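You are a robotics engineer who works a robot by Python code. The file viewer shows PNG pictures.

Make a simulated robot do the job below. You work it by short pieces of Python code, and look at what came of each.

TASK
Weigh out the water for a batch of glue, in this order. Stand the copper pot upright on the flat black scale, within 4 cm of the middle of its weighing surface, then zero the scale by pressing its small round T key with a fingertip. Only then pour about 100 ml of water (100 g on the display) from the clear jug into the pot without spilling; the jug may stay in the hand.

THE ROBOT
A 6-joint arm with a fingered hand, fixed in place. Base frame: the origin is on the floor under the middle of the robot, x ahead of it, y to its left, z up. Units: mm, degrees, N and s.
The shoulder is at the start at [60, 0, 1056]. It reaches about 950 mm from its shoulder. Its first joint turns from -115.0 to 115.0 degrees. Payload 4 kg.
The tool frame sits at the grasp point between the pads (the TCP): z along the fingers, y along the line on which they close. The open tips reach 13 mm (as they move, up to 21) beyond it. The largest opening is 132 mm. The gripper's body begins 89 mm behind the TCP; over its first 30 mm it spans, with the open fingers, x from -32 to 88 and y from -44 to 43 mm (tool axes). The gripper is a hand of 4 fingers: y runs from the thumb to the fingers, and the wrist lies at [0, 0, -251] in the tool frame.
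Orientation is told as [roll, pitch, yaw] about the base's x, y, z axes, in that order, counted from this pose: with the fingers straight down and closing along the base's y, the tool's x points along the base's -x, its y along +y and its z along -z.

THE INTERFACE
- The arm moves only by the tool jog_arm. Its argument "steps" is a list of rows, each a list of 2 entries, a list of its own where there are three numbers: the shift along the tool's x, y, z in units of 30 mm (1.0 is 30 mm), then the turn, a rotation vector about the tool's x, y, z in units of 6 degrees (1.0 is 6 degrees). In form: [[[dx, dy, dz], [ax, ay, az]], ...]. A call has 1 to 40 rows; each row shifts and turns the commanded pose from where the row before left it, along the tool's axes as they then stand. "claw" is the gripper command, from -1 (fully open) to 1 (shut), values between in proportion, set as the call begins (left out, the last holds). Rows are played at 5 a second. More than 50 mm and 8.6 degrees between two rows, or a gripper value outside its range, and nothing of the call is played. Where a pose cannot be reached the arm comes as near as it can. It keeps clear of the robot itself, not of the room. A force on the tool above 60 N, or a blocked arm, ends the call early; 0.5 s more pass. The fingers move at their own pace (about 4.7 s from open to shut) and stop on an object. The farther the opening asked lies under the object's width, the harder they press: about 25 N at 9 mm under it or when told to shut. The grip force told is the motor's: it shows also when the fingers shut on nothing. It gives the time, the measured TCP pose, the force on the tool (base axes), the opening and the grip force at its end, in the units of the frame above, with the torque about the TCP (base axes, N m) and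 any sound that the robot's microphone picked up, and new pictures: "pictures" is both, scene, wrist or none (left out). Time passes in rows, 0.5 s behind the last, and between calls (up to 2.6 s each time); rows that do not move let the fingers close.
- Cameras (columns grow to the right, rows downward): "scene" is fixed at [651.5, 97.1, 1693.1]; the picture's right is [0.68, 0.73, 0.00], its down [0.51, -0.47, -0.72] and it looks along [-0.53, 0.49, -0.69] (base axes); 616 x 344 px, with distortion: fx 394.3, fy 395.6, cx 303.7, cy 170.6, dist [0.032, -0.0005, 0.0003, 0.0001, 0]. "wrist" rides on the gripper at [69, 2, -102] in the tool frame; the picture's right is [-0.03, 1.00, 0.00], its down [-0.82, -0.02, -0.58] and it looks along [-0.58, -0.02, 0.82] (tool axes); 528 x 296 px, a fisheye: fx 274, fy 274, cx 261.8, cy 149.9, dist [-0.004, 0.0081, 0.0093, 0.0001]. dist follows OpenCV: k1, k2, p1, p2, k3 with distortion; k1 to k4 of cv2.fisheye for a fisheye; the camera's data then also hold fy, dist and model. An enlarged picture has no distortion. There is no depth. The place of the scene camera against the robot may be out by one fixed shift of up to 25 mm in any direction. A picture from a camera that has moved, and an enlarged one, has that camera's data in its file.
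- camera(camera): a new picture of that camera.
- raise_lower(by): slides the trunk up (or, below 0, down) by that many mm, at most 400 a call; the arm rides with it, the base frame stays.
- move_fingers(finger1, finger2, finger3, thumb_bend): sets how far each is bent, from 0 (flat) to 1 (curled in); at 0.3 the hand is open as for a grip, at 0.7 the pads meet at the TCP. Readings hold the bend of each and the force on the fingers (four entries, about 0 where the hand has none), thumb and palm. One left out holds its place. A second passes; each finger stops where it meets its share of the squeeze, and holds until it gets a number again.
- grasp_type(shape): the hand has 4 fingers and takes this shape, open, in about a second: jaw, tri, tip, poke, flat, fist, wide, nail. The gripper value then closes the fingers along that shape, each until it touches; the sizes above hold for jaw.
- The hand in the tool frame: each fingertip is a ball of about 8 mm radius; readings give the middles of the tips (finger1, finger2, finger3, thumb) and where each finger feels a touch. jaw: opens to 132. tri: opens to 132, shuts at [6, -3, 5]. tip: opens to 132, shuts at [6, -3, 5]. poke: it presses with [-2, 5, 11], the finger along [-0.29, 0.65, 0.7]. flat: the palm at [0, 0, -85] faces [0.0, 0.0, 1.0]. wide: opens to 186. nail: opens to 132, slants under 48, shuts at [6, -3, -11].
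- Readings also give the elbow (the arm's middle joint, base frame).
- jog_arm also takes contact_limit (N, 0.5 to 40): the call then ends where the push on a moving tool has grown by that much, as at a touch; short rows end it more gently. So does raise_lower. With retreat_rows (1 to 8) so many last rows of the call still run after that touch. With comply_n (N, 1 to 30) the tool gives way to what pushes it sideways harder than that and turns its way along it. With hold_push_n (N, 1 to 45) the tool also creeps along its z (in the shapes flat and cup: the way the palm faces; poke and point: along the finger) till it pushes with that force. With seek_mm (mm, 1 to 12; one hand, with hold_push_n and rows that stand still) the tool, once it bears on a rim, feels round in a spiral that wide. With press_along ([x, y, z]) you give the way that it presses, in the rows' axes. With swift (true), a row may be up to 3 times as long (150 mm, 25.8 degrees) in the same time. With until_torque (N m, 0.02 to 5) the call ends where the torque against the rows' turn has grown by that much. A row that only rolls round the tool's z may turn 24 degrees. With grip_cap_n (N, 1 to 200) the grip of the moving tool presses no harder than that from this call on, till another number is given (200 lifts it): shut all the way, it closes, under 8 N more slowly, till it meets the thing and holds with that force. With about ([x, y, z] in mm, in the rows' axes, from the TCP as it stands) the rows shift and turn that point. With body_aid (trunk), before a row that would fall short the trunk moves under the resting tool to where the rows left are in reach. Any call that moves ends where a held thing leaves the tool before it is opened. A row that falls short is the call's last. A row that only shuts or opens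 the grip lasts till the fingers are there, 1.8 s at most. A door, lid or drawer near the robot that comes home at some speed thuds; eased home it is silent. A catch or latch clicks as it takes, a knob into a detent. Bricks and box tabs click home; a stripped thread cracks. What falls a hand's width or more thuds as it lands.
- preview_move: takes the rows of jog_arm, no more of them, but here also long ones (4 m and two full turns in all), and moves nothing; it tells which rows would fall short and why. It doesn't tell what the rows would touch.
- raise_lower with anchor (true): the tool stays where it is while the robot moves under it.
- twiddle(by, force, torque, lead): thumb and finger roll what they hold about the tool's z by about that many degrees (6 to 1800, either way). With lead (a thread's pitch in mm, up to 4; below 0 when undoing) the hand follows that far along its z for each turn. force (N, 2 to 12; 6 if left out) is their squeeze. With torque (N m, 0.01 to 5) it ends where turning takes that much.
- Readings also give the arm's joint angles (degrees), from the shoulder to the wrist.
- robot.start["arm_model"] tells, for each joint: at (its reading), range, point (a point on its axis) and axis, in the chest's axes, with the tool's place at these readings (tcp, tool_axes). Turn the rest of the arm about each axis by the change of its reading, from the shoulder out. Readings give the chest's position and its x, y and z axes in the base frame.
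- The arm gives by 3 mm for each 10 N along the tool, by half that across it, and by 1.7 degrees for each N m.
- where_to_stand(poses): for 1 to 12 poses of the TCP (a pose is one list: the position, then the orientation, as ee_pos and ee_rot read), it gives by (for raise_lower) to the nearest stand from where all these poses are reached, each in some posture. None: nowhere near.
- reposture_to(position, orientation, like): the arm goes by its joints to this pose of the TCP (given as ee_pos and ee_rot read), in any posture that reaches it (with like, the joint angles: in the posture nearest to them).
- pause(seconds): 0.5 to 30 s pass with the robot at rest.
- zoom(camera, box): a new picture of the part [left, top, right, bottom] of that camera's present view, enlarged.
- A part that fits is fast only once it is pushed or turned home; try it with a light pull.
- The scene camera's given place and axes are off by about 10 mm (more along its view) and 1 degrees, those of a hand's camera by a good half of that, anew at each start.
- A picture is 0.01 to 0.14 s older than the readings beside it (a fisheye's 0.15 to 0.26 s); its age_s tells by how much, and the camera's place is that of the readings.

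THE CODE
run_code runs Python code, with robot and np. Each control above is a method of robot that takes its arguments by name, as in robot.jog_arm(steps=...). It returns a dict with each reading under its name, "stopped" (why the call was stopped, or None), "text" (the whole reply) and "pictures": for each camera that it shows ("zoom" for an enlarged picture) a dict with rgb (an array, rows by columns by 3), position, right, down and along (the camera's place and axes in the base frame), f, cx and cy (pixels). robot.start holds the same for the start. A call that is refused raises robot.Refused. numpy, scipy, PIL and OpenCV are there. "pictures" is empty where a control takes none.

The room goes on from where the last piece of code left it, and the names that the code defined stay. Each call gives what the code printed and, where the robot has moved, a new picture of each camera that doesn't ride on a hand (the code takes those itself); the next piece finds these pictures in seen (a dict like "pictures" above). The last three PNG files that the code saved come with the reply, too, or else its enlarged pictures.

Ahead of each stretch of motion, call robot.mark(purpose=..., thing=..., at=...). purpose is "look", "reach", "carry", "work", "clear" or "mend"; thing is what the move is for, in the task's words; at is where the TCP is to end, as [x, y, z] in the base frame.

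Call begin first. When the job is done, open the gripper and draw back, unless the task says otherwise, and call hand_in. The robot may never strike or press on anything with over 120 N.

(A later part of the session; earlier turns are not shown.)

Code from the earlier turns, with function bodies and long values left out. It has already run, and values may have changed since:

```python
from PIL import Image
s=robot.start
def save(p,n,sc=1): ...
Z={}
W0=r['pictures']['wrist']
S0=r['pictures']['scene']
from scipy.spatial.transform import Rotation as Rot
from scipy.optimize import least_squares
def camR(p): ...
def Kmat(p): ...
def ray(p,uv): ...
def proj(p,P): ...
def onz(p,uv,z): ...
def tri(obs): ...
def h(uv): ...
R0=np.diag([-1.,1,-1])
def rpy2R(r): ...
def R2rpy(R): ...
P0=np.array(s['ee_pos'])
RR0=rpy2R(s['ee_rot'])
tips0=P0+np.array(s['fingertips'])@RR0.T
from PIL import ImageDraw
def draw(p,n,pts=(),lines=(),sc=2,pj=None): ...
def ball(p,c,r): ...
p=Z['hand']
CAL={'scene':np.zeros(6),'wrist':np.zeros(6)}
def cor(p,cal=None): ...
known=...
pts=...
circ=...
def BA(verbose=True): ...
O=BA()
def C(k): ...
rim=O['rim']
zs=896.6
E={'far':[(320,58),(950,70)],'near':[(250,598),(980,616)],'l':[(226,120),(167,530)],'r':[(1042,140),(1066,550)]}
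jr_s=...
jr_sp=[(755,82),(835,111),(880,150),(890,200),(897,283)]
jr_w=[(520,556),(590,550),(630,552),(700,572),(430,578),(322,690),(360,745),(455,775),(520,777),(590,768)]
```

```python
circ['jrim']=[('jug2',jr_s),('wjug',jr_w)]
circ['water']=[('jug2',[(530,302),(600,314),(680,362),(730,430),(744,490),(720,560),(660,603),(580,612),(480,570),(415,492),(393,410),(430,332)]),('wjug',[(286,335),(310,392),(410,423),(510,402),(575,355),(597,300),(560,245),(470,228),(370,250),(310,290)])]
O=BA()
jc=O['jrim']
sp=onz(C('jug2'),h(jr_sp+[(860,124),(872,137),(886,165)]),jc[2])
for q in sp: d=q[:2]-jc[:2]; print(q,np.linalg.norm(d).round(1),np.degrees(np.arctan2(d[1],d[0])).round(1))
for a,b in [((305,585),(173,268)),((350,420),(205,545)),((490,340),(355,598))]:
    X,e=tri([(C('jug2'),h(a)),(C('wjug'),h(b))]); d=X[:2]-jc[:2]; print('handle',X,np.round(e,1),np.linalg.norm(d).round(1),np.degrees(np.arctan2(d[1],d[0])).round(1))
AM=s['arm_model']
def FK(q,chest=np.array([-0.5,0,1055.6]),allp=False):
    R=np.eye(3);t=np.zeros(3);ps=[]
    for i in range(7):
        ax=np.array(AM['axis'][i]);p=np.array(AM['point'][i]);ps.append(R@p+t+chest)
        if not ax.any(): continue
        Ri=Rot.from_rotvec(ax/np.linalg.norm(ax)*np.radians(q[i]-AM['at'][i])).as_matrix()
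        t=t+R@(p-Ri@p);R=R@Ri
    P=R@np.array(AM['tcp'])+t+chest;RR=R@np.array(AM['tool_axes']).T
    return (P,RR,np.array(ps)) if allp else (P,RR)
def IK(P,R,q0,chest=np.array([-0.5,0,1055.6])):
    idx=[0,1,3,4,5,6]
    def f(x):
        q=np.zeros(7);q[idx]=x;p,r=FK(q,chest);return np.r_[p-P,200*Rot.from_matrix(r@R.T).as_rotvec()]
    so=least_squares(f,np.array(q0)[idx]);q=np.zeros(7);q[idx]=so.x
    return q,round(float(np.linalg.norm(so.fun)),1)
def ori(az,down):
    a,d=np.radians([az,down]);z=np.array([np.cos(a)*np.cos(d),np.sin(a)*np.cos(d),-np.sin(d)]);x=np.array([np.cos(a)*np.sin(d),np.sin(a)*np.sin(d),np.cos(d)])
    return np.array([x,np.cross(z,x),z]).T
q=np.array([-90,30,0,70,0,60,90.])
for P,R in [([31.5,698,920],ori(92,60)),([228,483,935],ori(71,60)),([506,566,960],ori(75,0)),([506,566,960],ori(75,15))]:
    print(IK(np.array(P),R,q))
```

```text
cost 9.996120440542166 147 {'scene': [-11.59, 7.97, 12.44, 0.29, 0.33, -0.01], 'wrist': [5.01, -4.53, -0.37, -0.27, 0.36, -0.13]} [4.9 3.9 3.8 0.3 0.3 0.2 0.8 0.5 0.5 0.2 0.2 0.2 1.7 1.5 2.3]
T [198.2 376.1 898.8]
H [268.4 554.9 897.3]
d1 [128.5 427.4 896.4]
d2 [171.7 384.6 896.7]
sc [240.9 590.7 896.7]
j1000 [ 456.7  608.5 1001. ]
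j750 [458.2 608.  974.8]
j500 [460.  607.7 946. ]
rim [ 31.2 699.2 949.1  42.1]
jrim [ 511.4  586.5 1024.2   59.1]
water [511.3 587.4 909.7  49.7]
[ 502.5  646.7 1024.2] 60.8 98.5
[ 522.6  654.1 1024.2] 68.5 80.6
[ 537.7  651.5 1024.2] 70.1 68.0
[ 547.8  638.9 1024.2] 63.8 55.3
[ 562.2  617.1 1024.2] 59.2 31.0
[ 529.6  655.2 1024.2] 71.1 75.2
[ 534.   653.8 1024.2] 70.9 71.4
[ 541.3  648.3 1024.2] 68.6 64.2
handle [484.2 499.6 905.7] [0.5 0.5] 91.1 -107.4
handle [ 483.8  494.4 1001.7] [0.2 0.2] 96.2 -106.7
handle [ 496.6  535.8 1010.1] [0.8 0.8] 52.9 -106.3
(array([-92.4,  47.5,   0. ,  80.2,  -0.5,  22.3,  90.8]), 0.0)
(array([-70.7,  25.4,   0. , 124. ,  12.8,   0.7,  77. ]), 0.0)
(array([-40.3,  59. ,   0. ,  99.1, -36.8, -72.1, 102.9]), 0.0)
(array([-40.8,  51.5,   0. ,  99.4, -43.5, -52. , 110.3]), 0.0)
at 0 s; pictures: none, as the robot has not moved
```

```python
AZ=73.;sd=np.array([np.cos(np.radians(AZ)),np.sin(np.radians(AZ)),0]);sn=np.cross([0,0,1],sd)
def onplane(p,uv,X0,n):
    d=np.atleast_2d(ray(p,uv));o=p['position'];return o+d*(((X0-o)@n)/(d@n))[:,None]
J0=np.r_[jc[:2],880.]
for nm,u in dict(outer=[(152,290),(160,400),(176,520),(195,575),(240,612),(320,626)],inner=[(195,285),(208,390),(226,500),(245,545),(280,566),(350,572)],wall=[(272,270),(295,430),(322,680)],bottom=[(440,158)]).items():
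    Q=onplane(C('wjug'),h(u),J0,sn)-J0; print(nm,np.c_[Q@sd,Q[:,2]].round(0).tolist())
Q=onplane(C('jug2'),h([(275,545),(340,570),(300,440),(368,470)]),J0-95*sd,sd)-J0;print(np.c_[Q@sn,Q[:,2]])
from scipy.interpolate import CubicSpline,PchipInterpolator
from scipy.spatial.transform import RotationSpline
LAST=dict(s)
CMD=[P0.copy(),RR0.copy()]
def meas(r=None):
    r=r or LAST; return np.array(r['ee_pos'],float),rpy2R(r['ee_rot'])
def path(wps,v=30,w=6,start=None,ease=True):
    st=start or CMD
    Ps=np.array([st[0]]+[np.array(a,float) for a,b in wps]);Rs=Rot.from_matrix([st[1]]+[b for a,b in wps])
    seg=np.maximum(np.linalg.norm(np.diff(Ps,axis=0),axis=1)/v,np.degrees((Rs[1:]*Rs[:-1].inv()).magnitude())/w)+1e-6
    t=np.r_[0,np.cumsum(seg)];T=t[-1]
    n=int(np.ceil(T))+(2 if ease else 0)
    wt=np.ones(n)
    if ease and n>=4: wt[0]=wt[-1]=.35;wt[1]=wt[-2]=.7
    u=np.cumsum(wt)/wt.sum()*T;u[-1]=T
    return list(zip(PchipInterpolator(t,Ps)(u),RotationSpline(t,Rs)(u).as_matrix()))
def rows(pl,start=None):
    P,R=start or CMD;out=[]
    for p,r in pl:
        out.append([(R.T@(p-P)/30).tolist(),(np.degrees(Rot.from_matrix(R.T@r).as_rotvec())/6).tolist()]);P,R=p,r
    return out
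def show(r):
    print({k:r.get(k) for k in('stopped','time','ee_pos','ee_rot','ft_force','ft_torque','opening','finger_force','finger forces','joint angles')})
def play(pl,still=0,**kw):
    global LAST
    r=robot.jog_arm(steps=rows(pl)+[[[0,0,0],[0,0,0]]]*still,**kw);LAST=r
    if r['stopped']: CMD[:]=meas(r)
    elif pl: CMD[:]=[np.array(pl[-1][0]),np.array(pl[-1][1])]
    p,R=meas(r);print('err',p-CMD[0],np.degrees(Rot.from_matrix(R@CMD[1].T).as_rotvec()));show(r);return r
def chk(pl,q=None):
    q=np.array(q if q is not None else LAST['joint angles'],float)
    for P,R in pl:
        q,e=IK(P,R,q,np.array(LAST['chest position']));print(P,q,e)
    return q
POT=O['rim'][:2]
Rg=ori(92,65)
pl=path([(np.r_[POT,920]-Rg[:,2]*40+[0,0,70],Rg)])
q=chk(pl)
q=chk([(np.r_[POT,920],Rg),(np.r_[POT,970],Rg),(np.array([130,600,970]),ori(83,65)),(np.array([228,483,970]),ori(71,65)),(np.array([228,483,936]),ori(71,65))],q)
print(robot.preview_move(steps=rows(pl))['text'])
```

```text
outer [[-100.0, 35.0], [-103.0, 76.0], [-104.0, 116.0], [-101.0, 132.0], [-89.0, 141.0], [-65.0, 141.0]]
inner [[-85.0, 30.0], [-87.0, 69.0], [-87.0, 106.0], [-84.0, 120.0], [-74.0, 125.0], [-52.0, 123.0]]
wall [[-56.0, 18.0], [-60.0, 78.0], [-68.0, 157.0]]
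bottom [[21.0, -48.0]]
[[ 11.3  34.3]
 [-11.9  60.3]
 [ 14.   87.6]
 [ -9.8 110.2]]
[  15.9  395.3 1234.5] [-96.1   9.    0.   78.4   0.3  92.2   7.9] 0.0
[  16.6  408.  1225.2] [-95.4  10.1   0.   78.7   1.   89.8  11. ] 0.0
[  17.6  426.3 1212. ] [-94.5  11.7   0.   79.2   2.   86.4  15.3] 0.0
[  18.6  444.5 1198.8] [-93.7  13.3   0.   79.5   2.9  82.9  19.7] 0.0
[  19.6  462.7 1185.6] [-93.   14.9   0.   79.8   3.7  79.5  24.2] 0.0
[  20.6  480.9 1172.3] [-92.4  16.6   0.   80.    4.3  76.   28.8] 0.0
[  21.6  499.1 1159.1] [-92.   18.4   0.   80.1   4.9  72.6  33.4] 0.0
[  22.6  517.4 1145.9] [-91.7  20.2   0.   80.    5.4  69.1  38.2] 0.0
[  23.6  535.6 1132.7] [-91.4  22.1   0.   79.9   5.6  65.7  43.1] 0.0
[  24.7  553.8 1119.5] [-91.3  24.    0.   79.5   5.8  62.4  48.1] 0.0
[  25.7  572.  1106.2] [-91.2  26.1   0.   79.    5.7  59.2  53.3] 0.0
[  26.7  590.2 1093. ] [-91.3  28.2   0.   78.3   5.5  56.1  58.7] 0.0
[  27.7  608.5 1079.8] [-91.4  30.4   0.   77.4   4.9  53.2  64.4] 0.0
[  28.7  626.7 1066.6] [-91.5  32.8   0.   76.1   4.1  50.5  70.4] 0.0
[  29.7  644.9 1053.4] [-91.8  35.3   0.   74.5   3.   48.   76.7] 0.0
[  30.7  663.1 1040.1] [-92.   37.9   0.   72.6   1.6  45.9  83.3] 0.0
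[  31.4  675.9 1030.9] [-92.3  39.8   0.   71.    0.4  44.6  88.1] 0.0
[  31.8  682.3 1026.3] [-92.4  40.8   0.   70.1  -0.2  44.1  90.5] 0.0
[ 31.2 699.2 920. ] [-92.4  49.7   0.   73.3  -0.3  32.1  90.6] 0.0
[ 31.2 699.2 970. ] [-92.4  46.4   0.   69.9  -0.3  38.7  90.5] 0.0
[130 600 970] [-83.4  33.1   0.   96.9  -0.4  25.   90.7] 0.0
[228 483 970] [-70.7  22.3   0.  117.3   0.5  15.4  89.3] 0.0
[228 483 936] [-70.7  26.    0.  119.4   0.7   9.6  89. ] 0.0
every row is in reach
fingertips at the last pose, as now bent (base frame): [[106.0, 703.0, 1030.0], [107.0, 670.0, 1014.0], [-41.0, 666.0, 1015.0], [-42.0, 698.0, 1030.0]]
at 0 s; pictures: scene
```

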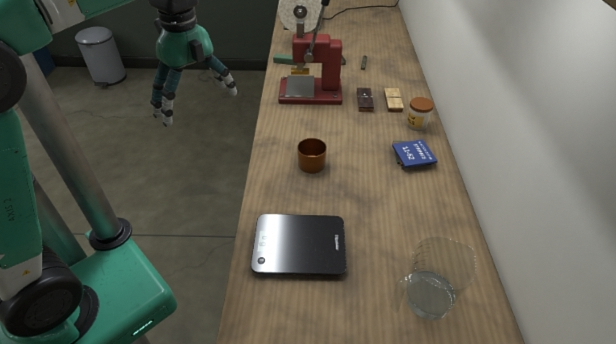

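```python
Rg=ori(92,75)
G=np.r_[POT,919]-Rg[:,2]*10
robot.mark(purpose='reach',thing='copper pot',at=G.tolist())
r=play(path([(G-Rg[:,2]*75,Rg)],v=36,w=7),claw=-0.85,pictures='both')
W1=r['pictures']['wrist'];W1['cam']='wrist'
def circle(c,z,rad): t=np.linspace(0,2*np.pi,60); return np.c_[c[0]+rad*np.cos(t),c[1]+rad*np.sin(t),np.full(60,z)]
draw(cor(W1),'w1.png',lines=[circle(POT,949.1,42.1)]);print(r['fingertips'],r['chest position'])
```

```text
err [-1.   0.3  1.1] [-0.   0.2 -0. ]
{'stopped': None, 'time': 3.5, 'ee_pos': [31.0, 677.5, 1002.2], 'ee_rot': [-0.2, 15.0, -88.1], 'ft_force': [-0.8, 0.8, 0.6], 'ft_torque': [0.0, -0.03, -0.01], 'opening': 121.2, 'finger_force': 0.1, 'finger forces': [0.0, 0.1, 0.0, 0.1, 0.0, 0.1], 'joint angles': [-92.4, 47.9, 0.0, 57.9, 0.1, 59.4, 90.4]}
[[17.4, 68.0, 5.6], [-17.8, 69.7, 5.5], [-18.3, -69.0, 5.6], [17.7, -68.5, 3.8]] [-0.4, -0.1, 1055.6]
at 4 s; pictures: scene, w1.png
```

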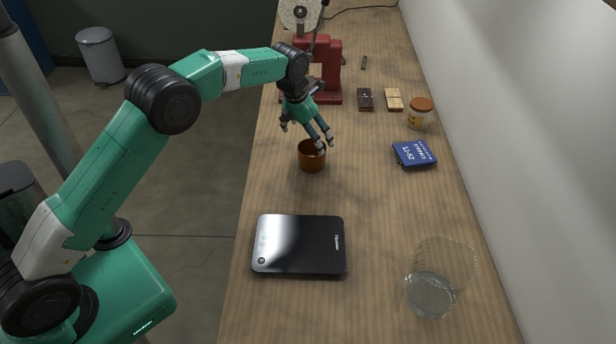

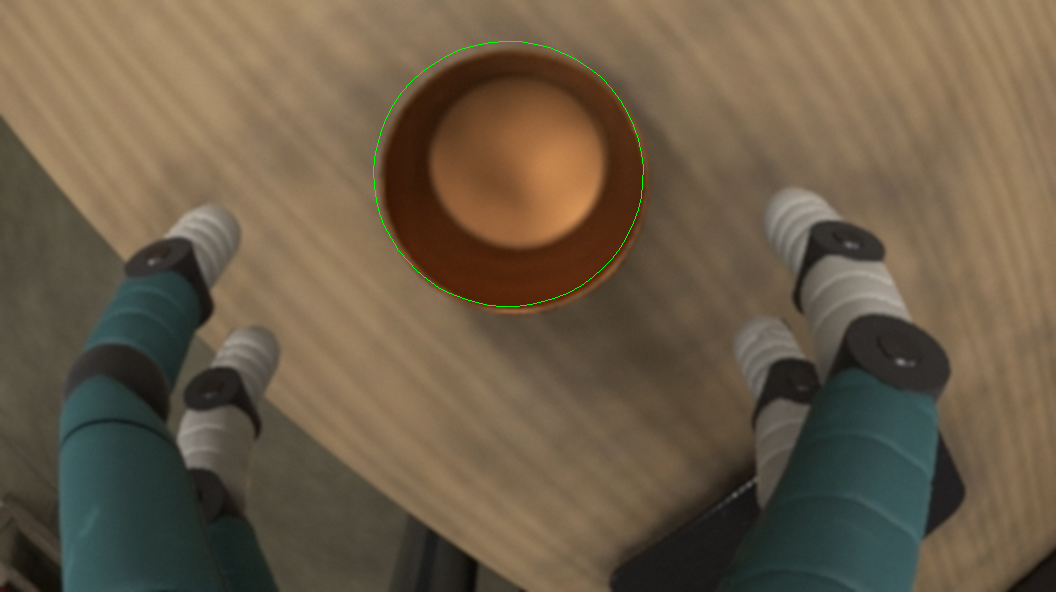

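```python
Z['w1']=W1
circ['rim'].append(('w1',[(379,180),(649,180),(514,46),(514,314),(610,274),(419,274)]))
O=BA();POT=O['rim'][:2]
G=np.r_[POT,919]-Rg[:,2]*10
r=play(path([(G,Rg)],v=22),claw=-0.6,pictures='none')
r=play([],still=7,claw=0.0,grip_cap_n=20,pictures='both');print(r['text'])
save(r['pictures']['wrist'],'w.png',2)
```

```text
cost 11.102900386355532 153 {'scene': [-11.97, 7.76, 12.69, 0.26, 0.34, 0.06], 'wrist': [5.43, -4.88, -0.24, -0.44, 0.2, -0.02]} [3.8 2.9 2.8 0.2 0.2 0.2 0.6 0.5 0.5 0.2 0.2 0.1 1.2 1.  1.6]
T [198.8 375.2 900.1]
H [269.2 553.3 898.9]
d1 [129.2 426.5 897.7]
d2 [172.3 383.7 898. ]
sc [241.8 589.  898.4]
j1000 [ 457.2  606.4 1002.7]
j750 [458.7 605.9 976.6]
j500 [460.5 605.5 948. ]
rim [ 32.9 697.2 950.7  42. ]
jrim [ 511.8  584.5 1026.    59.1]
water [511.6 585.  911.9  49.6]
err [-0.4 -0.4 -0.3] [-0.1  0.2  0.1]
{'stopped': None, 'time': 5.0, 'ee_pos': [32.6, 694.2, 928.4], 'ee_rot': [-0.2, 14.9, -88.0], 'ft_force': [0.1, 0.4, 0.1], 'ft_torque': [0.01, 0.0, -0.01], 'opening': 101.1, 'finger_force': 0.0, 'finger forces': [0.0, 0.0, 0.0, 0.0, 0.0, 0.0], 'joint angles': [-92.2, 54.6, 0.0, 58.0, 0.2, 52.7, 90.1]}
err [-0.4 -0.7 -0.1] [-0.1  0.2  0.1]
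{'stopped': None, 'time': 7.8, 'ee_pos': [32.6, 693.9, 928.6], 'ee_rot': [-0.2, 14.9, -88.0], 'ft_force': [-0.2, -0.1, 0.3], 'ft_torque': [-0.06, -0.01, -0.01], 'opening': 69.5, 'finger_force': 10.0, 'finger forces': [9.6, 8.9, 10.4, 0.0, 8.1, 0.0], 'joint angles': [-92.2, 54.5, 0.0, 58.0, 0.2, 52.7, 90.1]}
time: 7.8
ee_pos: [32.6, 693.9, 928.6]
ee_rot: [-0.2, 14.9, -88.0]
ft_force: [-0.2, -0.1, 0.3]
mean force: [-0.18, -0.06, -0.03]
ft_torque: [-0.06, -0.01, -0.01]
opening: 69.5
finger_force: 10.0
shape: jaw
bend: [0.5, 0.5, 0.49, 0.48]
finger forces: [9.6, 8.9, 10.4, 0.0, 8.1, 0.0]
fingertips: [[18.1, 40.7, 5.0], [-17.4, 41.3, 5.3], [-18.0, -43.3, 5.2], [19.0, -43.9, 5.0]]
touch: [[16.8, 36.2, 5.0], [-15.5, 36.0, 6.1], [-17.0, -38.0, 5.4], [16.0, -39.5, 2.3]]
joint angles: [-92.2, 54.5, 0.0, 58.0, 0.2, 52.7, 90.1]
elbow: [47.0, 337.1, 1251.4]
joints allow a turn about the tool's z of: [80.0, -260.0]
trunk travel left (down, up): [-763.0, 227.0]
chest position: [-0.5, 0.0, 1055.6]
chest axes: [[1.0, 0.0, 0.0], [0.0, 1.0, 0.0], [0.0, 0.0, 1.0]]
at 8 s; pictures: scene, w.png
```

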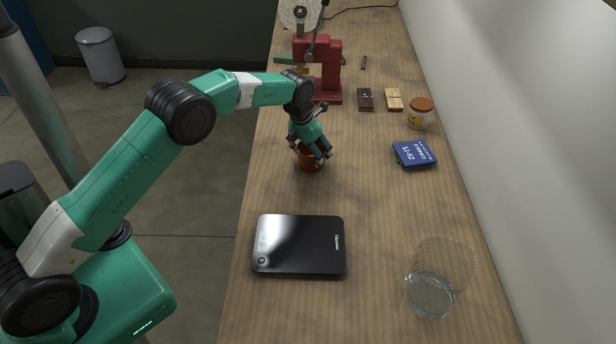

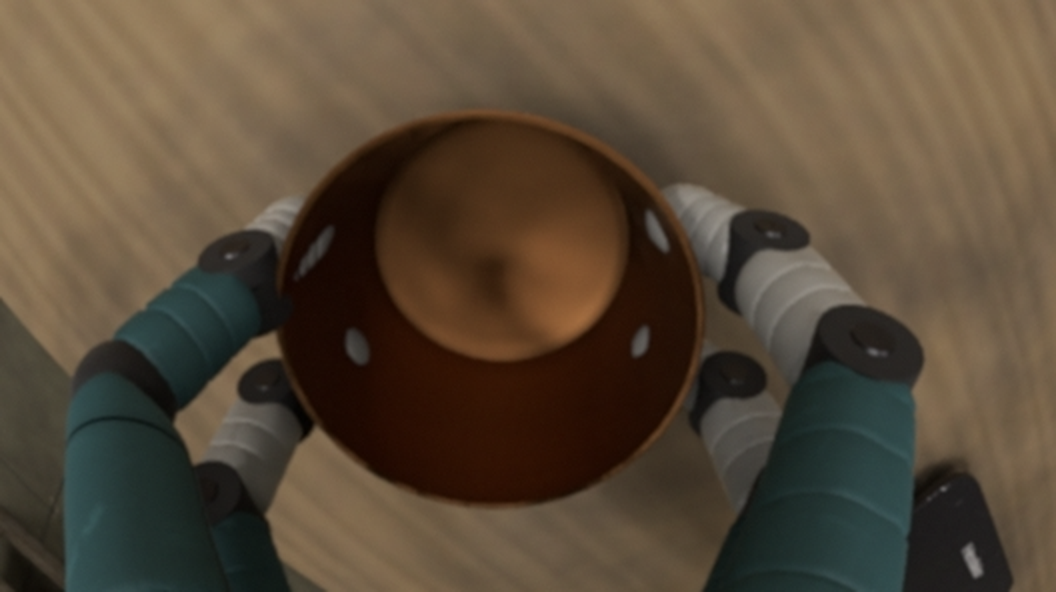

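```python
zs=898.2
EE={k:onz(C('scale2'),h(v),zs) for k,v in E.items()}
U=(EE['far'][1]-EE['far'][0])+(EE['near'][1]-EE['near'][0]);U/=np.linalg.norm(U);V=np.cross([0,0,1],U)
SC=U*(EE['l'].mean(0)+EE['r'].mean(0))@np.eye(3)*0+U*((EE['l'].mean(0)+EE['r'].mean(0))@U/2)+V*((EE['far'].mean(0)+EE['near'].mean(0))@V/2)
PT=SC+10*U;print(U,SC,PT)
Rp=ori(71,75)
Gp=np.r_[PT[:2],919+16]-Rp[:,2]*10
robot.mark(purpose='carry',thing='copper pot',at=Gp.tolist())
d=Gp-G;d[2]=0
pl=path([(G+[0,0,25]+d*.02,Rg),(G+[0,0,58]+d*.2,ori(88,75)),(G+[0,0,62]+d*.8,ori(75,75)),(Gp+[0,0,25]-d*.01,Rp),(Gp+[0,0,12],Rp)],v=25)
r=play(pl,still=2,pictures='both');print(r.get('mean force'),r['fingertips'])
save(r['pictures']['wrist'],'w.png',2)
```

```text
[0.7 0.7 0. ] [220.6 474.7   0. ] [227.6 481.8   0. ]
err [ 1.2 -0.  -0.7] [0. 0. 0.]
{'stopped': None, 'time': 11.7, 'ee_pos': [228.0, 479.3, 956.0], 'ee_rot': [0.0, 15.0, -109.0], 'ft_force': [-0.8, 0.1, -0.7], 'ft_torque': [0.01, -0.02, -0.03], 'opening': 69.7, 'finger_force': 10.6, 'finger forces': [9.8, 8.8, 11.2, 0.0, 8.2, 0.0], 'joint angles': [-70.7, 26.5, 0.0, 109.6, 0.2, 28.9, 89.4]}
[0.16, -0.29, -1.0] [[18.1, 40.7, 5.0], [-17.4, 41.3, 5.3], [-18.0, -43.3, 5.2], [17.0, -44.0, 5.0]]
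at 12 s; pictures: scene, w.png
```

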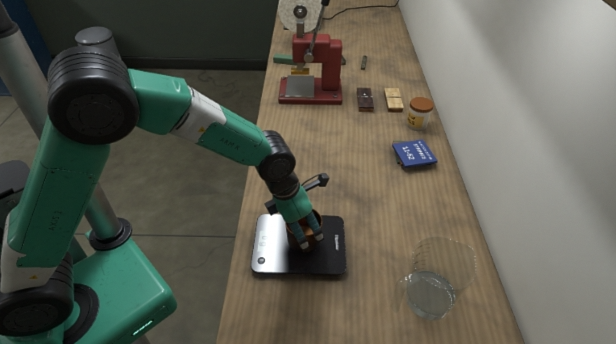

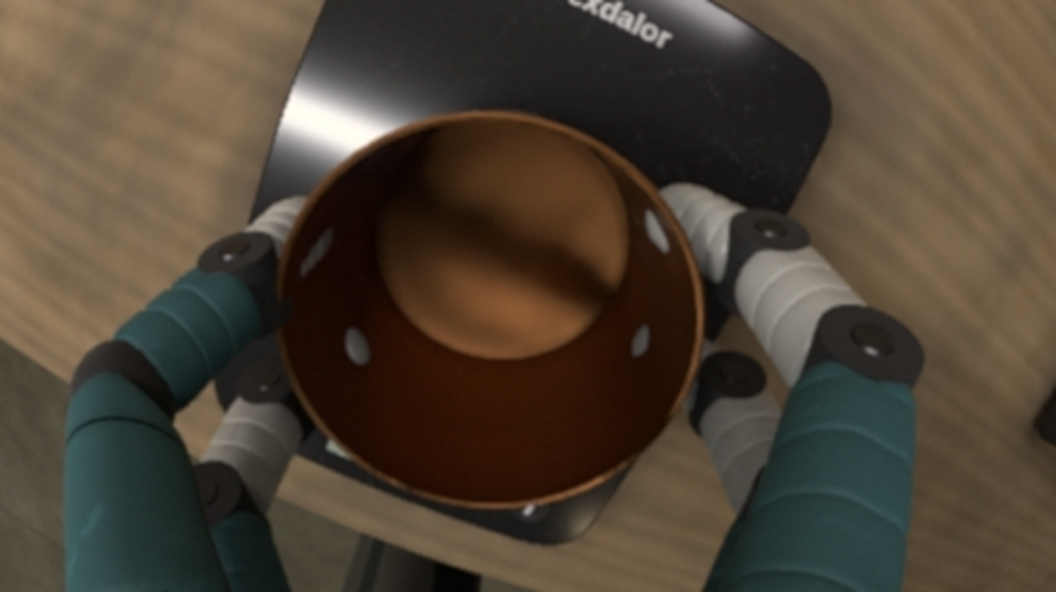

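```python
r=play(path([(Gp+[0,0,-6],Rp)],v=2,ease=False),contact_limit=2.5,pictures='none');print(r['text'])
r=robot.zoom(camera='scene',box=[245,208,352,282]);save(r['pictures']['zoom'],'z.png',2)
```

```text
err [0. 0. 0.] [0. 0. 0.]
{'stopped': "stopped in row 8: the force on the tool changed by as much as was asked; the commanded pose now lies on the row's line, as far along as the tool got", 'time': 13.7, 'ee_pos': [226.5, 479.7, 947.4], 'ee_rot': [0.0, 15.0, -109.0], 'ft_force': [0.6, 0.2, 0.7], 'ft_torque': [-0.01, 0.04, -0.01], 'opening': 70.3, 'finger_force': 9.9, 'finger forces': [9.0, 8.5, 10.5, 0.1, 7.6, 0.1], 'joint angles': [-70.7, 27.4, 0.0, 110.1, 0.2, 27.6, 89.5]}
time: 13.7
ee_pos: [226.5, 479.7, 947.4]
ee_rot: [0.0, 15.0, -109.0]
ft_force: [0.6, 0.2, 0.7]
ft_torque: [-0.01, 0.04, -0.01]
opening: 70.3
finger_force: 9.9
shape: jaw
bend: [0.5, 0.5, 0.49, 0.48]
finger forces: [9.0, 8.5, 10.5, 0.1, 7.6, 0.1]
fingertips: [[18.1, 40.7, 5.0], [-17.4, 41.3, 5.3], [-18.0, -43.3, 5.2], [17.0, -44.0, 5.0]]
touch: [[16.8, 35.9, 4.9], [-15.9, 37.5, 6.4], [-16.4, -38.4, 5.1], [15.3, -40.0, 2.8]]
joint angles: [-70.7, 27.4, 0.0, 110.1, 0.2, 27.6, 89.5]
elbow: [129.9, 200.2, 1386.3]
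joints allow a turn about the tool's z of: [80.0, -260.0]
trunk travel left (down, up): [-763.0, 227.0]
chest position: [-0.5, 0.0, 1055.6]
chest axes: [[1.0, 0.0, 0.0], [0.0, 1.0, 0.0], [0.0, 0.0, 1.0]]
stopped in row 8: the force on the tool changed by as much as was asked; the commanded pose now lies on the row's line, as far along as the tool got
at 14 s; pictures: scene, z.png
```

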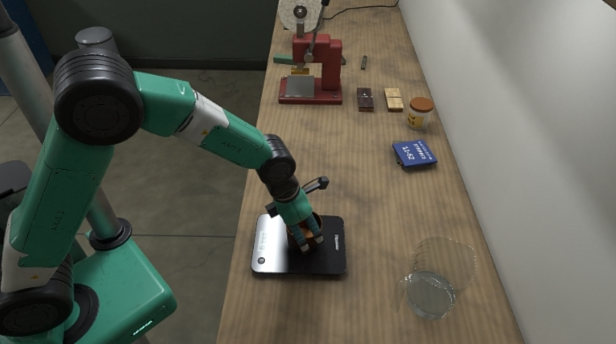

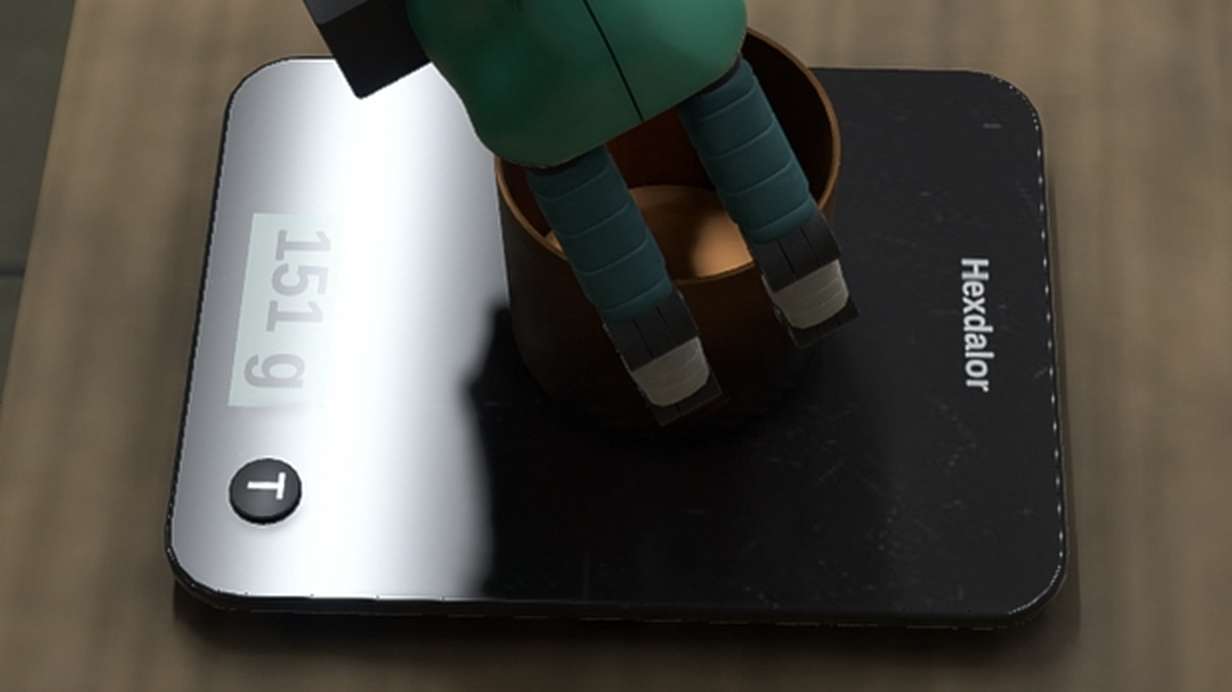

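```python
Pn=CMD[0].copy();T=O['T']+[0,0,1]
robot.mark(purpose='clear',thing='copper pot',at=(Pn+[0,0,55]).tolist())
r=play([],still=3,claw=-0.55,pictures='none')
robot.mark(purpose='reach',thing='T key',at=(T+[0,0,25]).tolist())
pl=path([(Pn+[0,0,45],Rp),(Pn+[-10,-40,62],Rp),(T+[0,0,88],Rp)],v=22)
for p,_ in pl: print(p)
assert r['opening']>90
r=play(pl,pictures='none')
r=robot.grasp_type(shape='poke');LAST=r;print(r['text'])
W2=robot.camera(camera='wrist')['pictures']['wrist'];W2['cam']='wrist';draw(cor(W2),'w.png',pts=[O['T'],O['d1'],O['d2']])
r=robot.zoom(camera='scene',box=[215,170,365,290]);save(r['pictures']['zoom'],'z.png',2)
```

```text
err [ 0.  -0.2 -0.1] [0. 0. 0.]
{'stopped': None, 'time': 15.5, 'ee_pos': [226.5, 479.5, 947.3], 'ee_rot': [0.0, 15.0, -109.0], 'ft_force': [-0.1, -0.1, 0.1], 'ft_torque': [0.04, -0.04, 0.01], 'opening': 103.3, 'finger_force': 0.1, 'finger forces': [0.0, 0.0, 0.0, 0.0, 0.1, 0.0], 'joint angles': [-70.7, 27.4, 0.0, 110.2, 0.2, 27.5, 89.5]}
[226.5 479.7 956.2]
[226.5 479.7 972.3]
[226.5 479.7 989.6]
[ 224.6  472.2 1000.5]
[ 219.2  450.1 1008.2]
[ 214.1  430.7 1009.1]
[ 209.3  412.7 1006.6]
[ 204.3  394.5 1000.6]
[200.6 381.7 993.6]
[198.8 375.2 989.1]
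err [ 0.5 -1.1 -1.5] [0. 0. 0.]
{'stopped': None, 'time': 18.0, 'ee_pos': [199.3, 374.1, 987.6], 'ee_rot': [0.0, 15.0, -109.0], 'ft_force': [-0.6, 0.0, 0.9], 'ft_torque': [0.0, 0.02, 0.04], 'opening': 103.3, 'finger_force': 0.0, 'finger forces': [0.0, 0.1, 0.0, 0.1, 0.1, 0.1], 'joint angles': [-69.3, 10.7, 0.0, 128.2, 1.1, 26.1, 87.3]}
time: 19.6
ee_pos: [199.3, 374.2, 987.8]
ee_rot: [0.0, 15.0, -109.0]
ft_force: [0.4, -0.4, 0.3]
ft_torque: [0.04, 0.01, 0.02]
opening: 0.0
finger_force: 0.0
shape: poke
bend: [0.8, 0.8, 0.8, 0.33]
finger forces: [0.0, 0.0, 0.0, 0.1, 0.1, 0.0]
fingertips: [[17.2, 11.0, -30.1], [-17.5, 9.6, -30.6], [-17.4, -10.0, -30.3], [1.0, -0.8, 4.8]]
joint angles: [-69.3, 10.7, 0.0, 128.1, 1.0, 26.2, 87.3]
elbow: [98.5, 103.6, 1433.8]
trunk travel left (down, up): [-763.0, 227.0]
chest position: [-0.5, 0.0, 1055.6]
chest axes: [[1.0, 0.0, 0.0], [0.0, 1.0, 0.0], [0.0, 0.0, 1.0]]
at 20 s; pictures: scene, w.png, z.png
```

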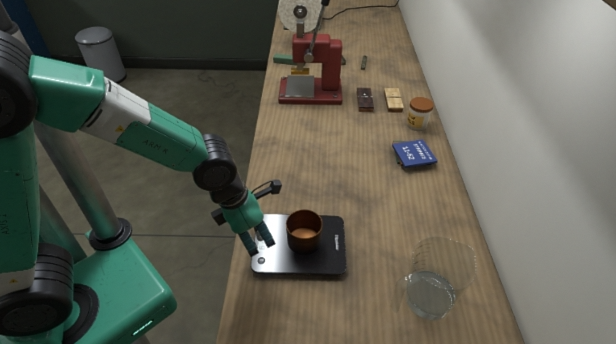

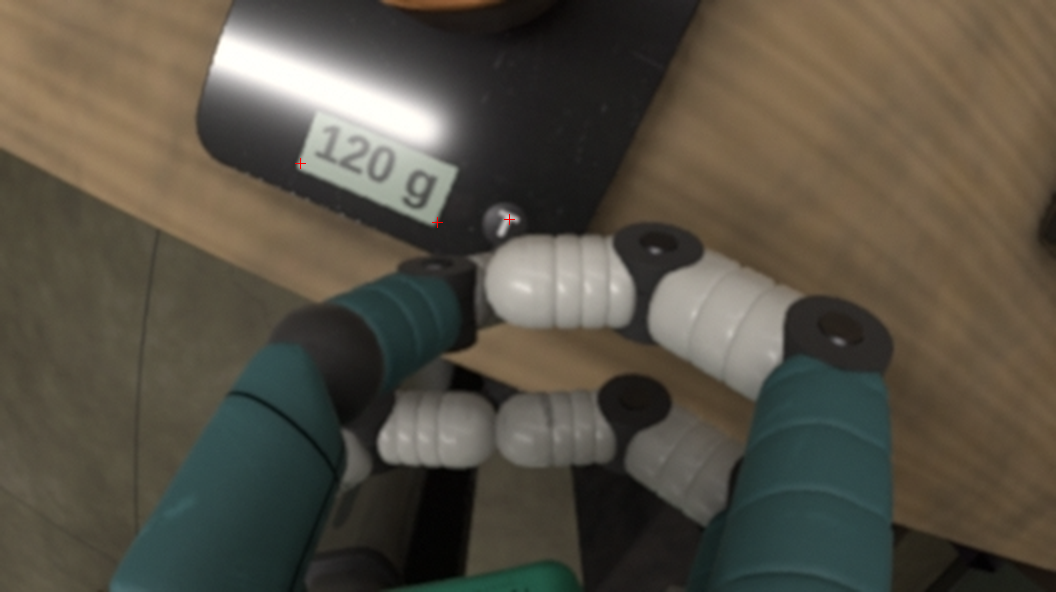

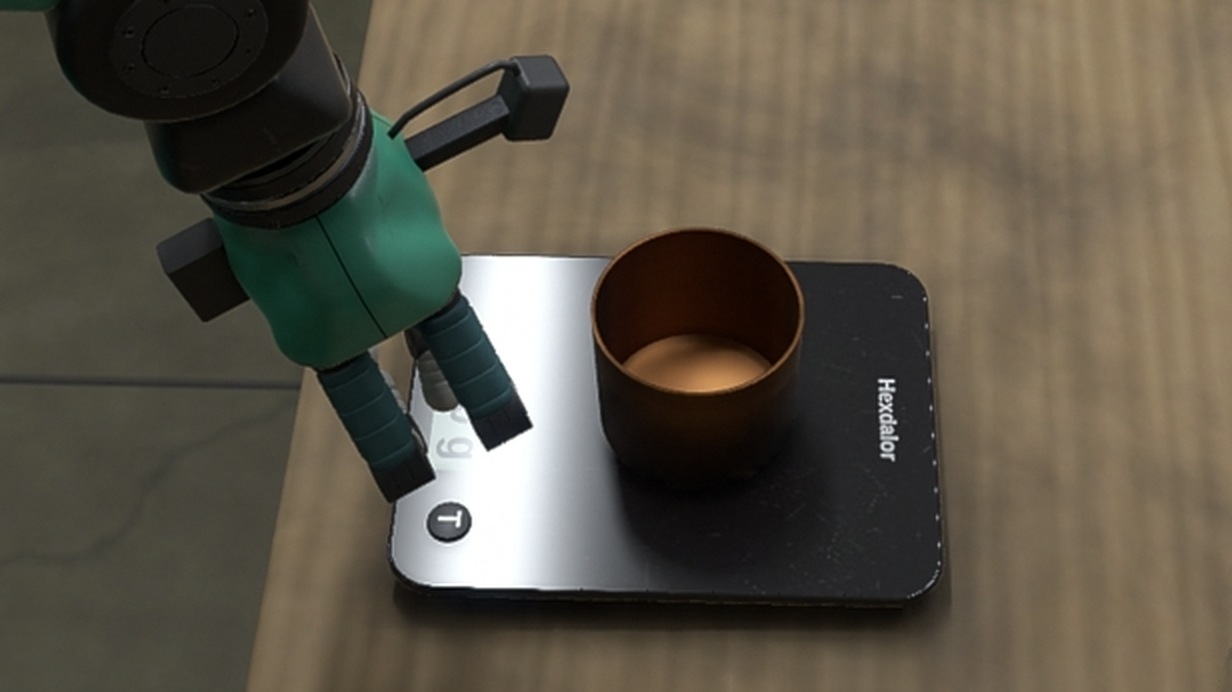

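```python
Z['w2']=W2;Z['s3']=r['pictures']['zoom'];Z['s3']['cam']='scene'
pts['T'].append(('w2',(505,223)));pts['d1'].append(('w2',(297,167)));pts['d2'].append(('w2',(433,226)))
O=BA();T=O['T'].copy()
tip=np.array(LAST['fingertips'][3])
Pk=T+[0,0,8]-Rp@tip
robot.mark(purpose='reach',thing='T key',at=(Pk+[0,0,8]).tolist())
r=play(path([(Pk+[0,0,8],Rp)],v=22),pictures='none')
robot.mark(purpose='work',thing='T key',at=Pk.tolist())
pl=[(Pk+[0,0,z],Rp) for z in np.arange(6,-8.1,-2)]
pl+=[(Pk+[0,0,z],Rp) for z in (2,17,32)]
r=play(pl,contact_limit=5,retreat_rows=3,pictures='both');print(r['text'])
W3=robot.camera(camera='wrist')['pictures']['wrist'];save(W3,'w.png',2)
```

```text
cost 12.565955052284888 162 {'scene': [-15.64, 8.67, 15.49, 0.33, 0.51, 0.23], 'wrist': [5.7, -4.52, -0.2, -0.27, 0.12, 0.11]} [3.  2.8 2.  0.2 0.2 0.1 0.5 0.4 0.4 0.1 0.1 0.1 0.6 0.5 1.5]
T [197.  375.  900.6]
H [267.9 552.4 899.1]
d1 [127.9 426.4 898.3]
d2 [170.6 383.5 898.7]
sc [240.7 588.2 898.5]
j1000 [ 455.7  604.8 1002.2]
j750 [457.1 604.3 976.2]
j500 [458.9 603.9 947.6]
rim [ 32.8 697.3 950.8  41.9]
jrim [ 510.   582.6 1025.4   58.8]
water [509.8 583.4 911.5  49.4]
err [ 1.5 -0.4  0.3] [0. 0. 0.]
{'stopped': None, 'time': 21.3, 'ee_pos': [198.6, 372.2, 921.3], 'ee_rot': [0.0, 15.0, -109.0], 'ft_force': [0.1, 0.3, -0.1], 'ft_torque': [0.0, 0.0, 0.0], 'opening': 0.0, 'finger_force': 0.1, 'finger forces': [0.0, 0.1, 0.0, 0.0, 0.0, 0.0], 'joint angles': [-69.5, 18.9, 0.0, 134.0, 1.9, 12.2, 86.6]}
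err [0.2 0.6 8.5] [-0. -0.  0.]
{'stopped': None, 'time': 24.1, 'ee_pos': [197.3, 373.2, 953.5], 'ee_rot': [0.0, 15.0, -109.0], 'ft_force': [0.2, -0.6, -0.5], 'ft_torque': [0.01, 0.05, 0.0], 'opening': 0.0, 'finger_force': 0.1, 'finger forces': [0.0, 0.0, 0.1, 0.0, 0.1, 0.0], 'joint angles': [-69.5, 14.5, 0.0, 131.6, 1.3, 18.9, 87.2]}
time: 24.1
ee_pos: [197.3, 373.2, 953.5]
ee_rot: [0.0, 15.0, -109.0]
ft_force: [0.2, -0.6, -0.5]
ft_torque: [0.01, 0.05, 0.0]
opening: 0.0
finger_force: 0.1
shape: poke
bend: [0.8, 0.81, 0.81, 0.31]
finger forces: [0.0, 0.0, 0.1, 0.0, 0.1, 0.0]
fingertips: [[18.1, 11.0, -33.2], [-17.8, 11.3, -33.2], [-18.1, -11.0, -34.6], [-0.1, -0.1, 6.0]]
joint angles: [-69.5, 14.5, 0.0, 131.6, 1.3, 18.9, 87.2]
elbow: [107.2, 127.2, 1424.7]
joints allow a turn about the tool's z of: [80.0, -260.0]
a touch in row 6; it went on from row 9
trunk travel left (down, up): [-763.0, 227.0]
chest position: [-0.4, 0.2, 1055.6]
chest axes: [[1.0, 0.0, -0.0001], [0.0, 1.0, -0.0002], [0.0001, 0.0002, 1.0]]
heard: click
at 24 s; pictures: scene, w.png
```

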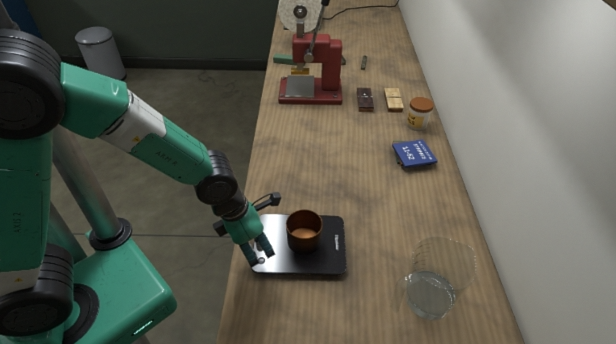

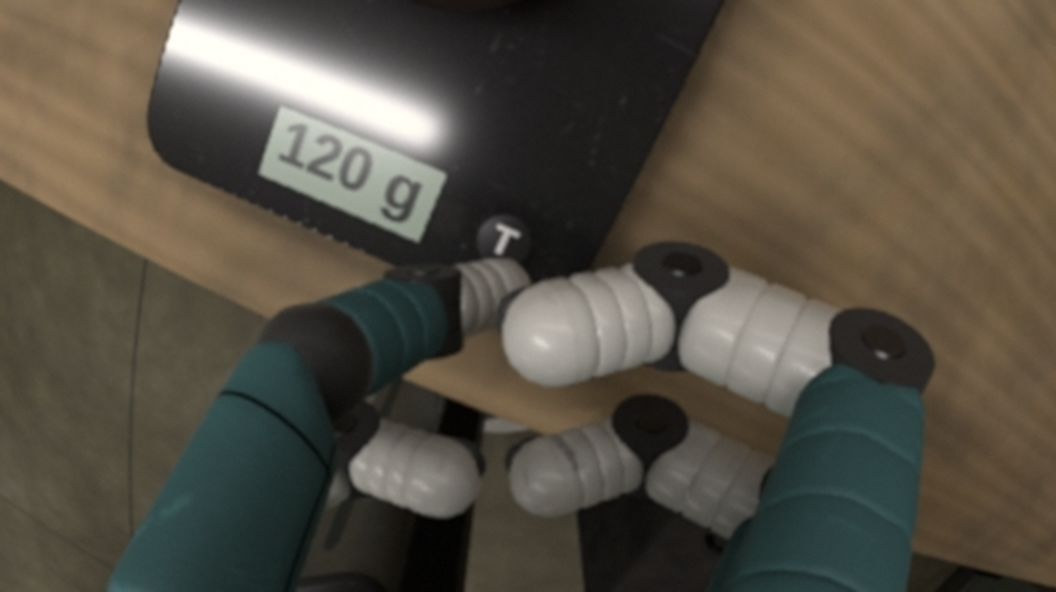

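```python
CMD[:]=[meas()[0],Rp]
r=robot.pause(seconds=1.0);LAST=r;show(r)
W3=robot.camera(camera='wrist')['pictures']['wrist'];W3['cam']='wrist';draw(cor(W3),'w.png',pts=[O['T'],O['d1'],O['d2']]);
```

```text
{'stopped': None, 'time': 25.1, 'ee_pos': [197.3, 372.7, 953.4], 'ee_rot': [0.0, 15.0, -109.0], 'ft_force': [0.1, 0.4, -0.6], 'ft_torque': [-0.03, -0.01, 0.02], 'opening': 0.0, 'finger_force': 0.1, 'finger forces': [0.1, 0.0, 0.1, 0.0, 0.0, 0.0], 'joint angles': [-69.4, 14.5, 0.0, 131.7, 1.3, 18.8, 87.2]}
at 25 s; pictures: scene, w.png
```

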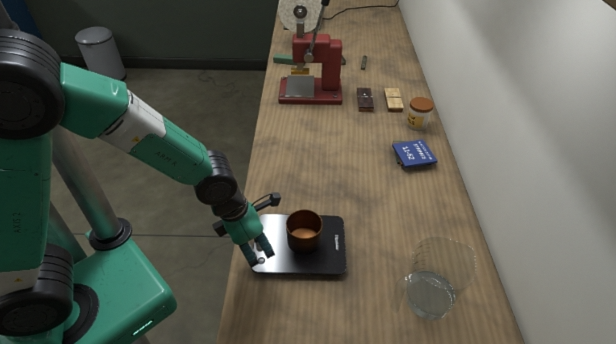

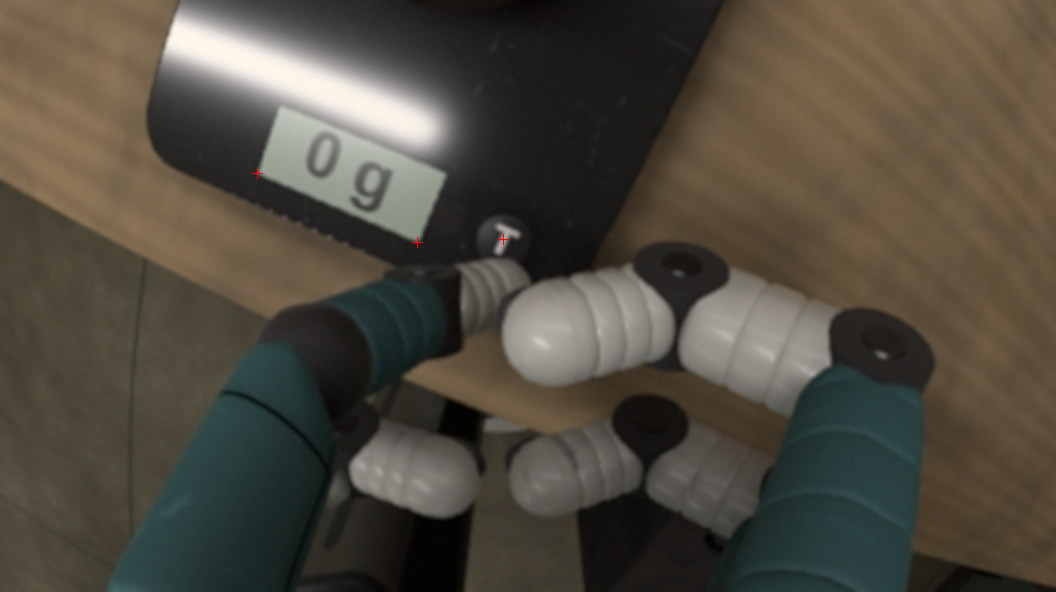

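```python
Z['w3']=W3
pts['T'].append(('w3',(505,239)));pts['d1'].append(('w3',(258,174)));pts['d2'].append(('w3',(419,243)))
circ['rim2']=[('s3',[(591,312),(804,312),(698,228),(698,394),(622,370),(773,371),(623,252),(773,253)])]
Q=onz(C('s3'),h(circ['rim2'][0][1]),950.8+18.8)[:,:2];so=least_squares(lambda c:np.linalg.norm(Q-c[:2],axis=1)-c[2],np.r_[Q.mean(0),50]);print('pot',so.x);POT2=so.x[:2];del circ['rim2']
O=BA()
for uv in [(900,117),(962,230),(394,333),(377,493),(470,85)]:
    print(RR0.T@(onplane(C('hand'),h(uv),P0+RR0@[-28,0,0],RR0[:,0])[0]-P0))
Image.fromarray(np.clip(W0['rgb'][200:296,130:320].astype(float)*2,0,255).astype(np.uint8)).resize((190*6,96*6),Image.BICUBIC).save('hp.png')
r=robot.zoom(camera='scene',box=[170,155,310,275]);p=r['pictures']['zoom'];p['cam']='scene';P,R=meas()
Wc=P+R@[0,0,-251]
draw(cor(p),'z.png',pts=[Wc,P+R@[-60,0,-140],P+R@[-32,0,-89],P+R@[69,2,-102]],lines=[ball(cor(p),Wc,50)]);
```

```text
pot [227.1 481.5  41.6]
cost 13.032963904656645 171 {'scene': [-15.21, 8.73, 15.16, 0.32, 0.49, 0.23], 'wrist': [5.69, -4.56, -0.21, -0.28, 0.11, 0.1]} [2.9 2.8 1.9 0.2 0.2 0.1 0.5 0.4 0.4 0.1 0.1 0.1 0.5 0.5 1.4]
T [197.2 374.9 900.5]
H [268.1 552.4 899. ]
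d1 [127.9 426.2 898.3]
d2 [170.7 383.4 898.7]
sc [240.8 588.2 898.5]
j1000 [ 455.9  604.8 1002.2]
j750 [457.3 604.3 976.2]
j500 [459.1 603.9 947.6]
rim [ 32.8 697.2 950.7  41.9]
jrim [ 510.2  582.6 1025.3   58.8]
water [510.  583.4 911.4  49.4]
[-28.   58.7 -48.6]
[-28.   69.7 -17.1]
[-28.  -58.8 -48.4]
[-28.  -70.6 -17.1]
[-28.  -32.  -90.8]
at 25 s; pictures: hp.png, z.png
```

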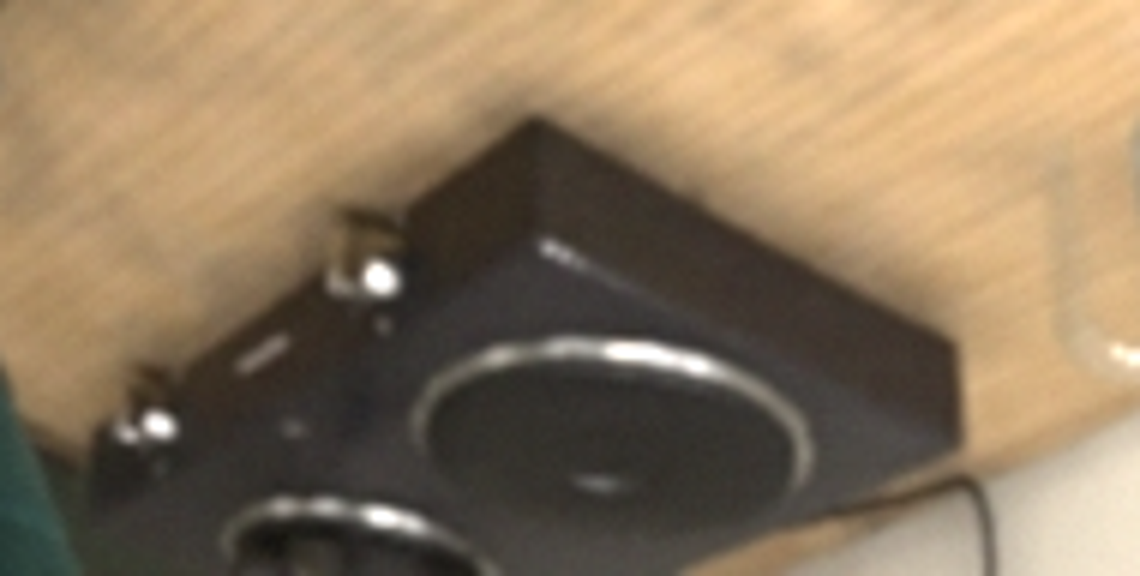

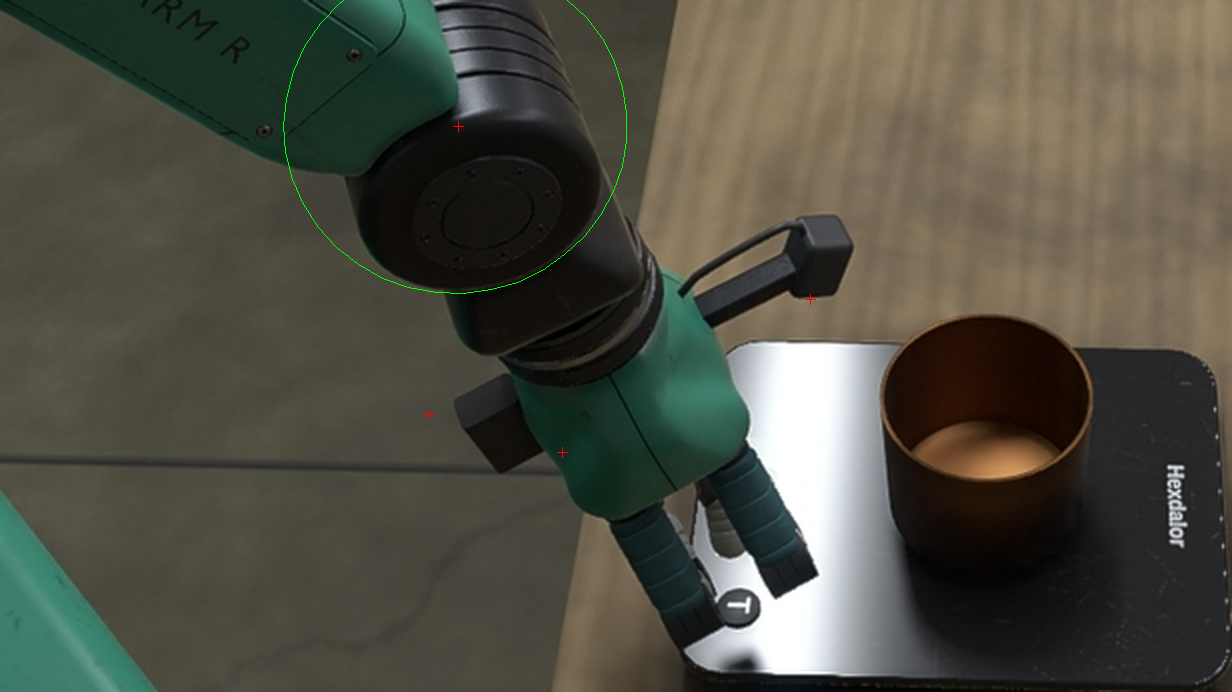

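```python
def hp(uv): return (np.array(uv,float)+.5)/6-.5+[130,200]
w=cor(W0)
for zb in (880,890):
    for b,t in [((537,115),(541,243)),((958,345),(962,440))]:
        X=onz(w,hp(b),zb);d=ray(w,hp(t));k=np.linalg.norm((X-w['position'])[:2])/np.linalg.norm(d[:2]);print(zb,X,w['position']+k*d)
jc=O['jrim'];J0=np.r_[(O['jrim'][:2]+O['water'][:2])/2,880.]
for nm,u in dict(outer=[(152,290),(160,400),(176,520),(195,575),(240,612),(320,626)],inner=[(195,285),(208,390),(226,500)]).items():
    Q=onplane(C('wjug'),h(u),J0,sn)-J0; print(nm,np.c_[Q@sd,Q[:,2]].round(0).tolist())
for a,b in [((305,585),(173,268)),((350,420),(205,545))]:
    X,e=tri([(C('jug2'),h(a)),(C('wjug'),h(b))]); d=X[:2]-J0[:2]; print('handle',X,np.round(e,1),np.linalg.norm(d).round(1),180+np.degrees(np.arctan2(d[1],d[0])).round(1))
```

```text
880 [487.3 272.9 880. ] [489.2 281.4 947.5]
880 [680.2 464.1 880. ] [680.3 462.5 937.2]
890 [475.4 275.6 890. ] [477.2 283.9 956. ]
890 [664.1 462.7 890. ] [664.2 461.1 945.9]
outer [[-100.0, 37.0], [-103.0, 77.0], [-104.0, 117.0], [-100.0, 133.0], [-89.0, 142.0], [-65.0, 142.0]]
inner [[-84.0, 32.0], [-86.0, 71.0], [-87.0, 108.0]]
handle [482.5 496.1 907.5] [0.5 0.5] 91.1 72.4
handle [ 482.3  491.1 1003. ] [0.2 0.2] 96.0 73.1
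at 25 s; pictures: none, as the robot has not moved
```

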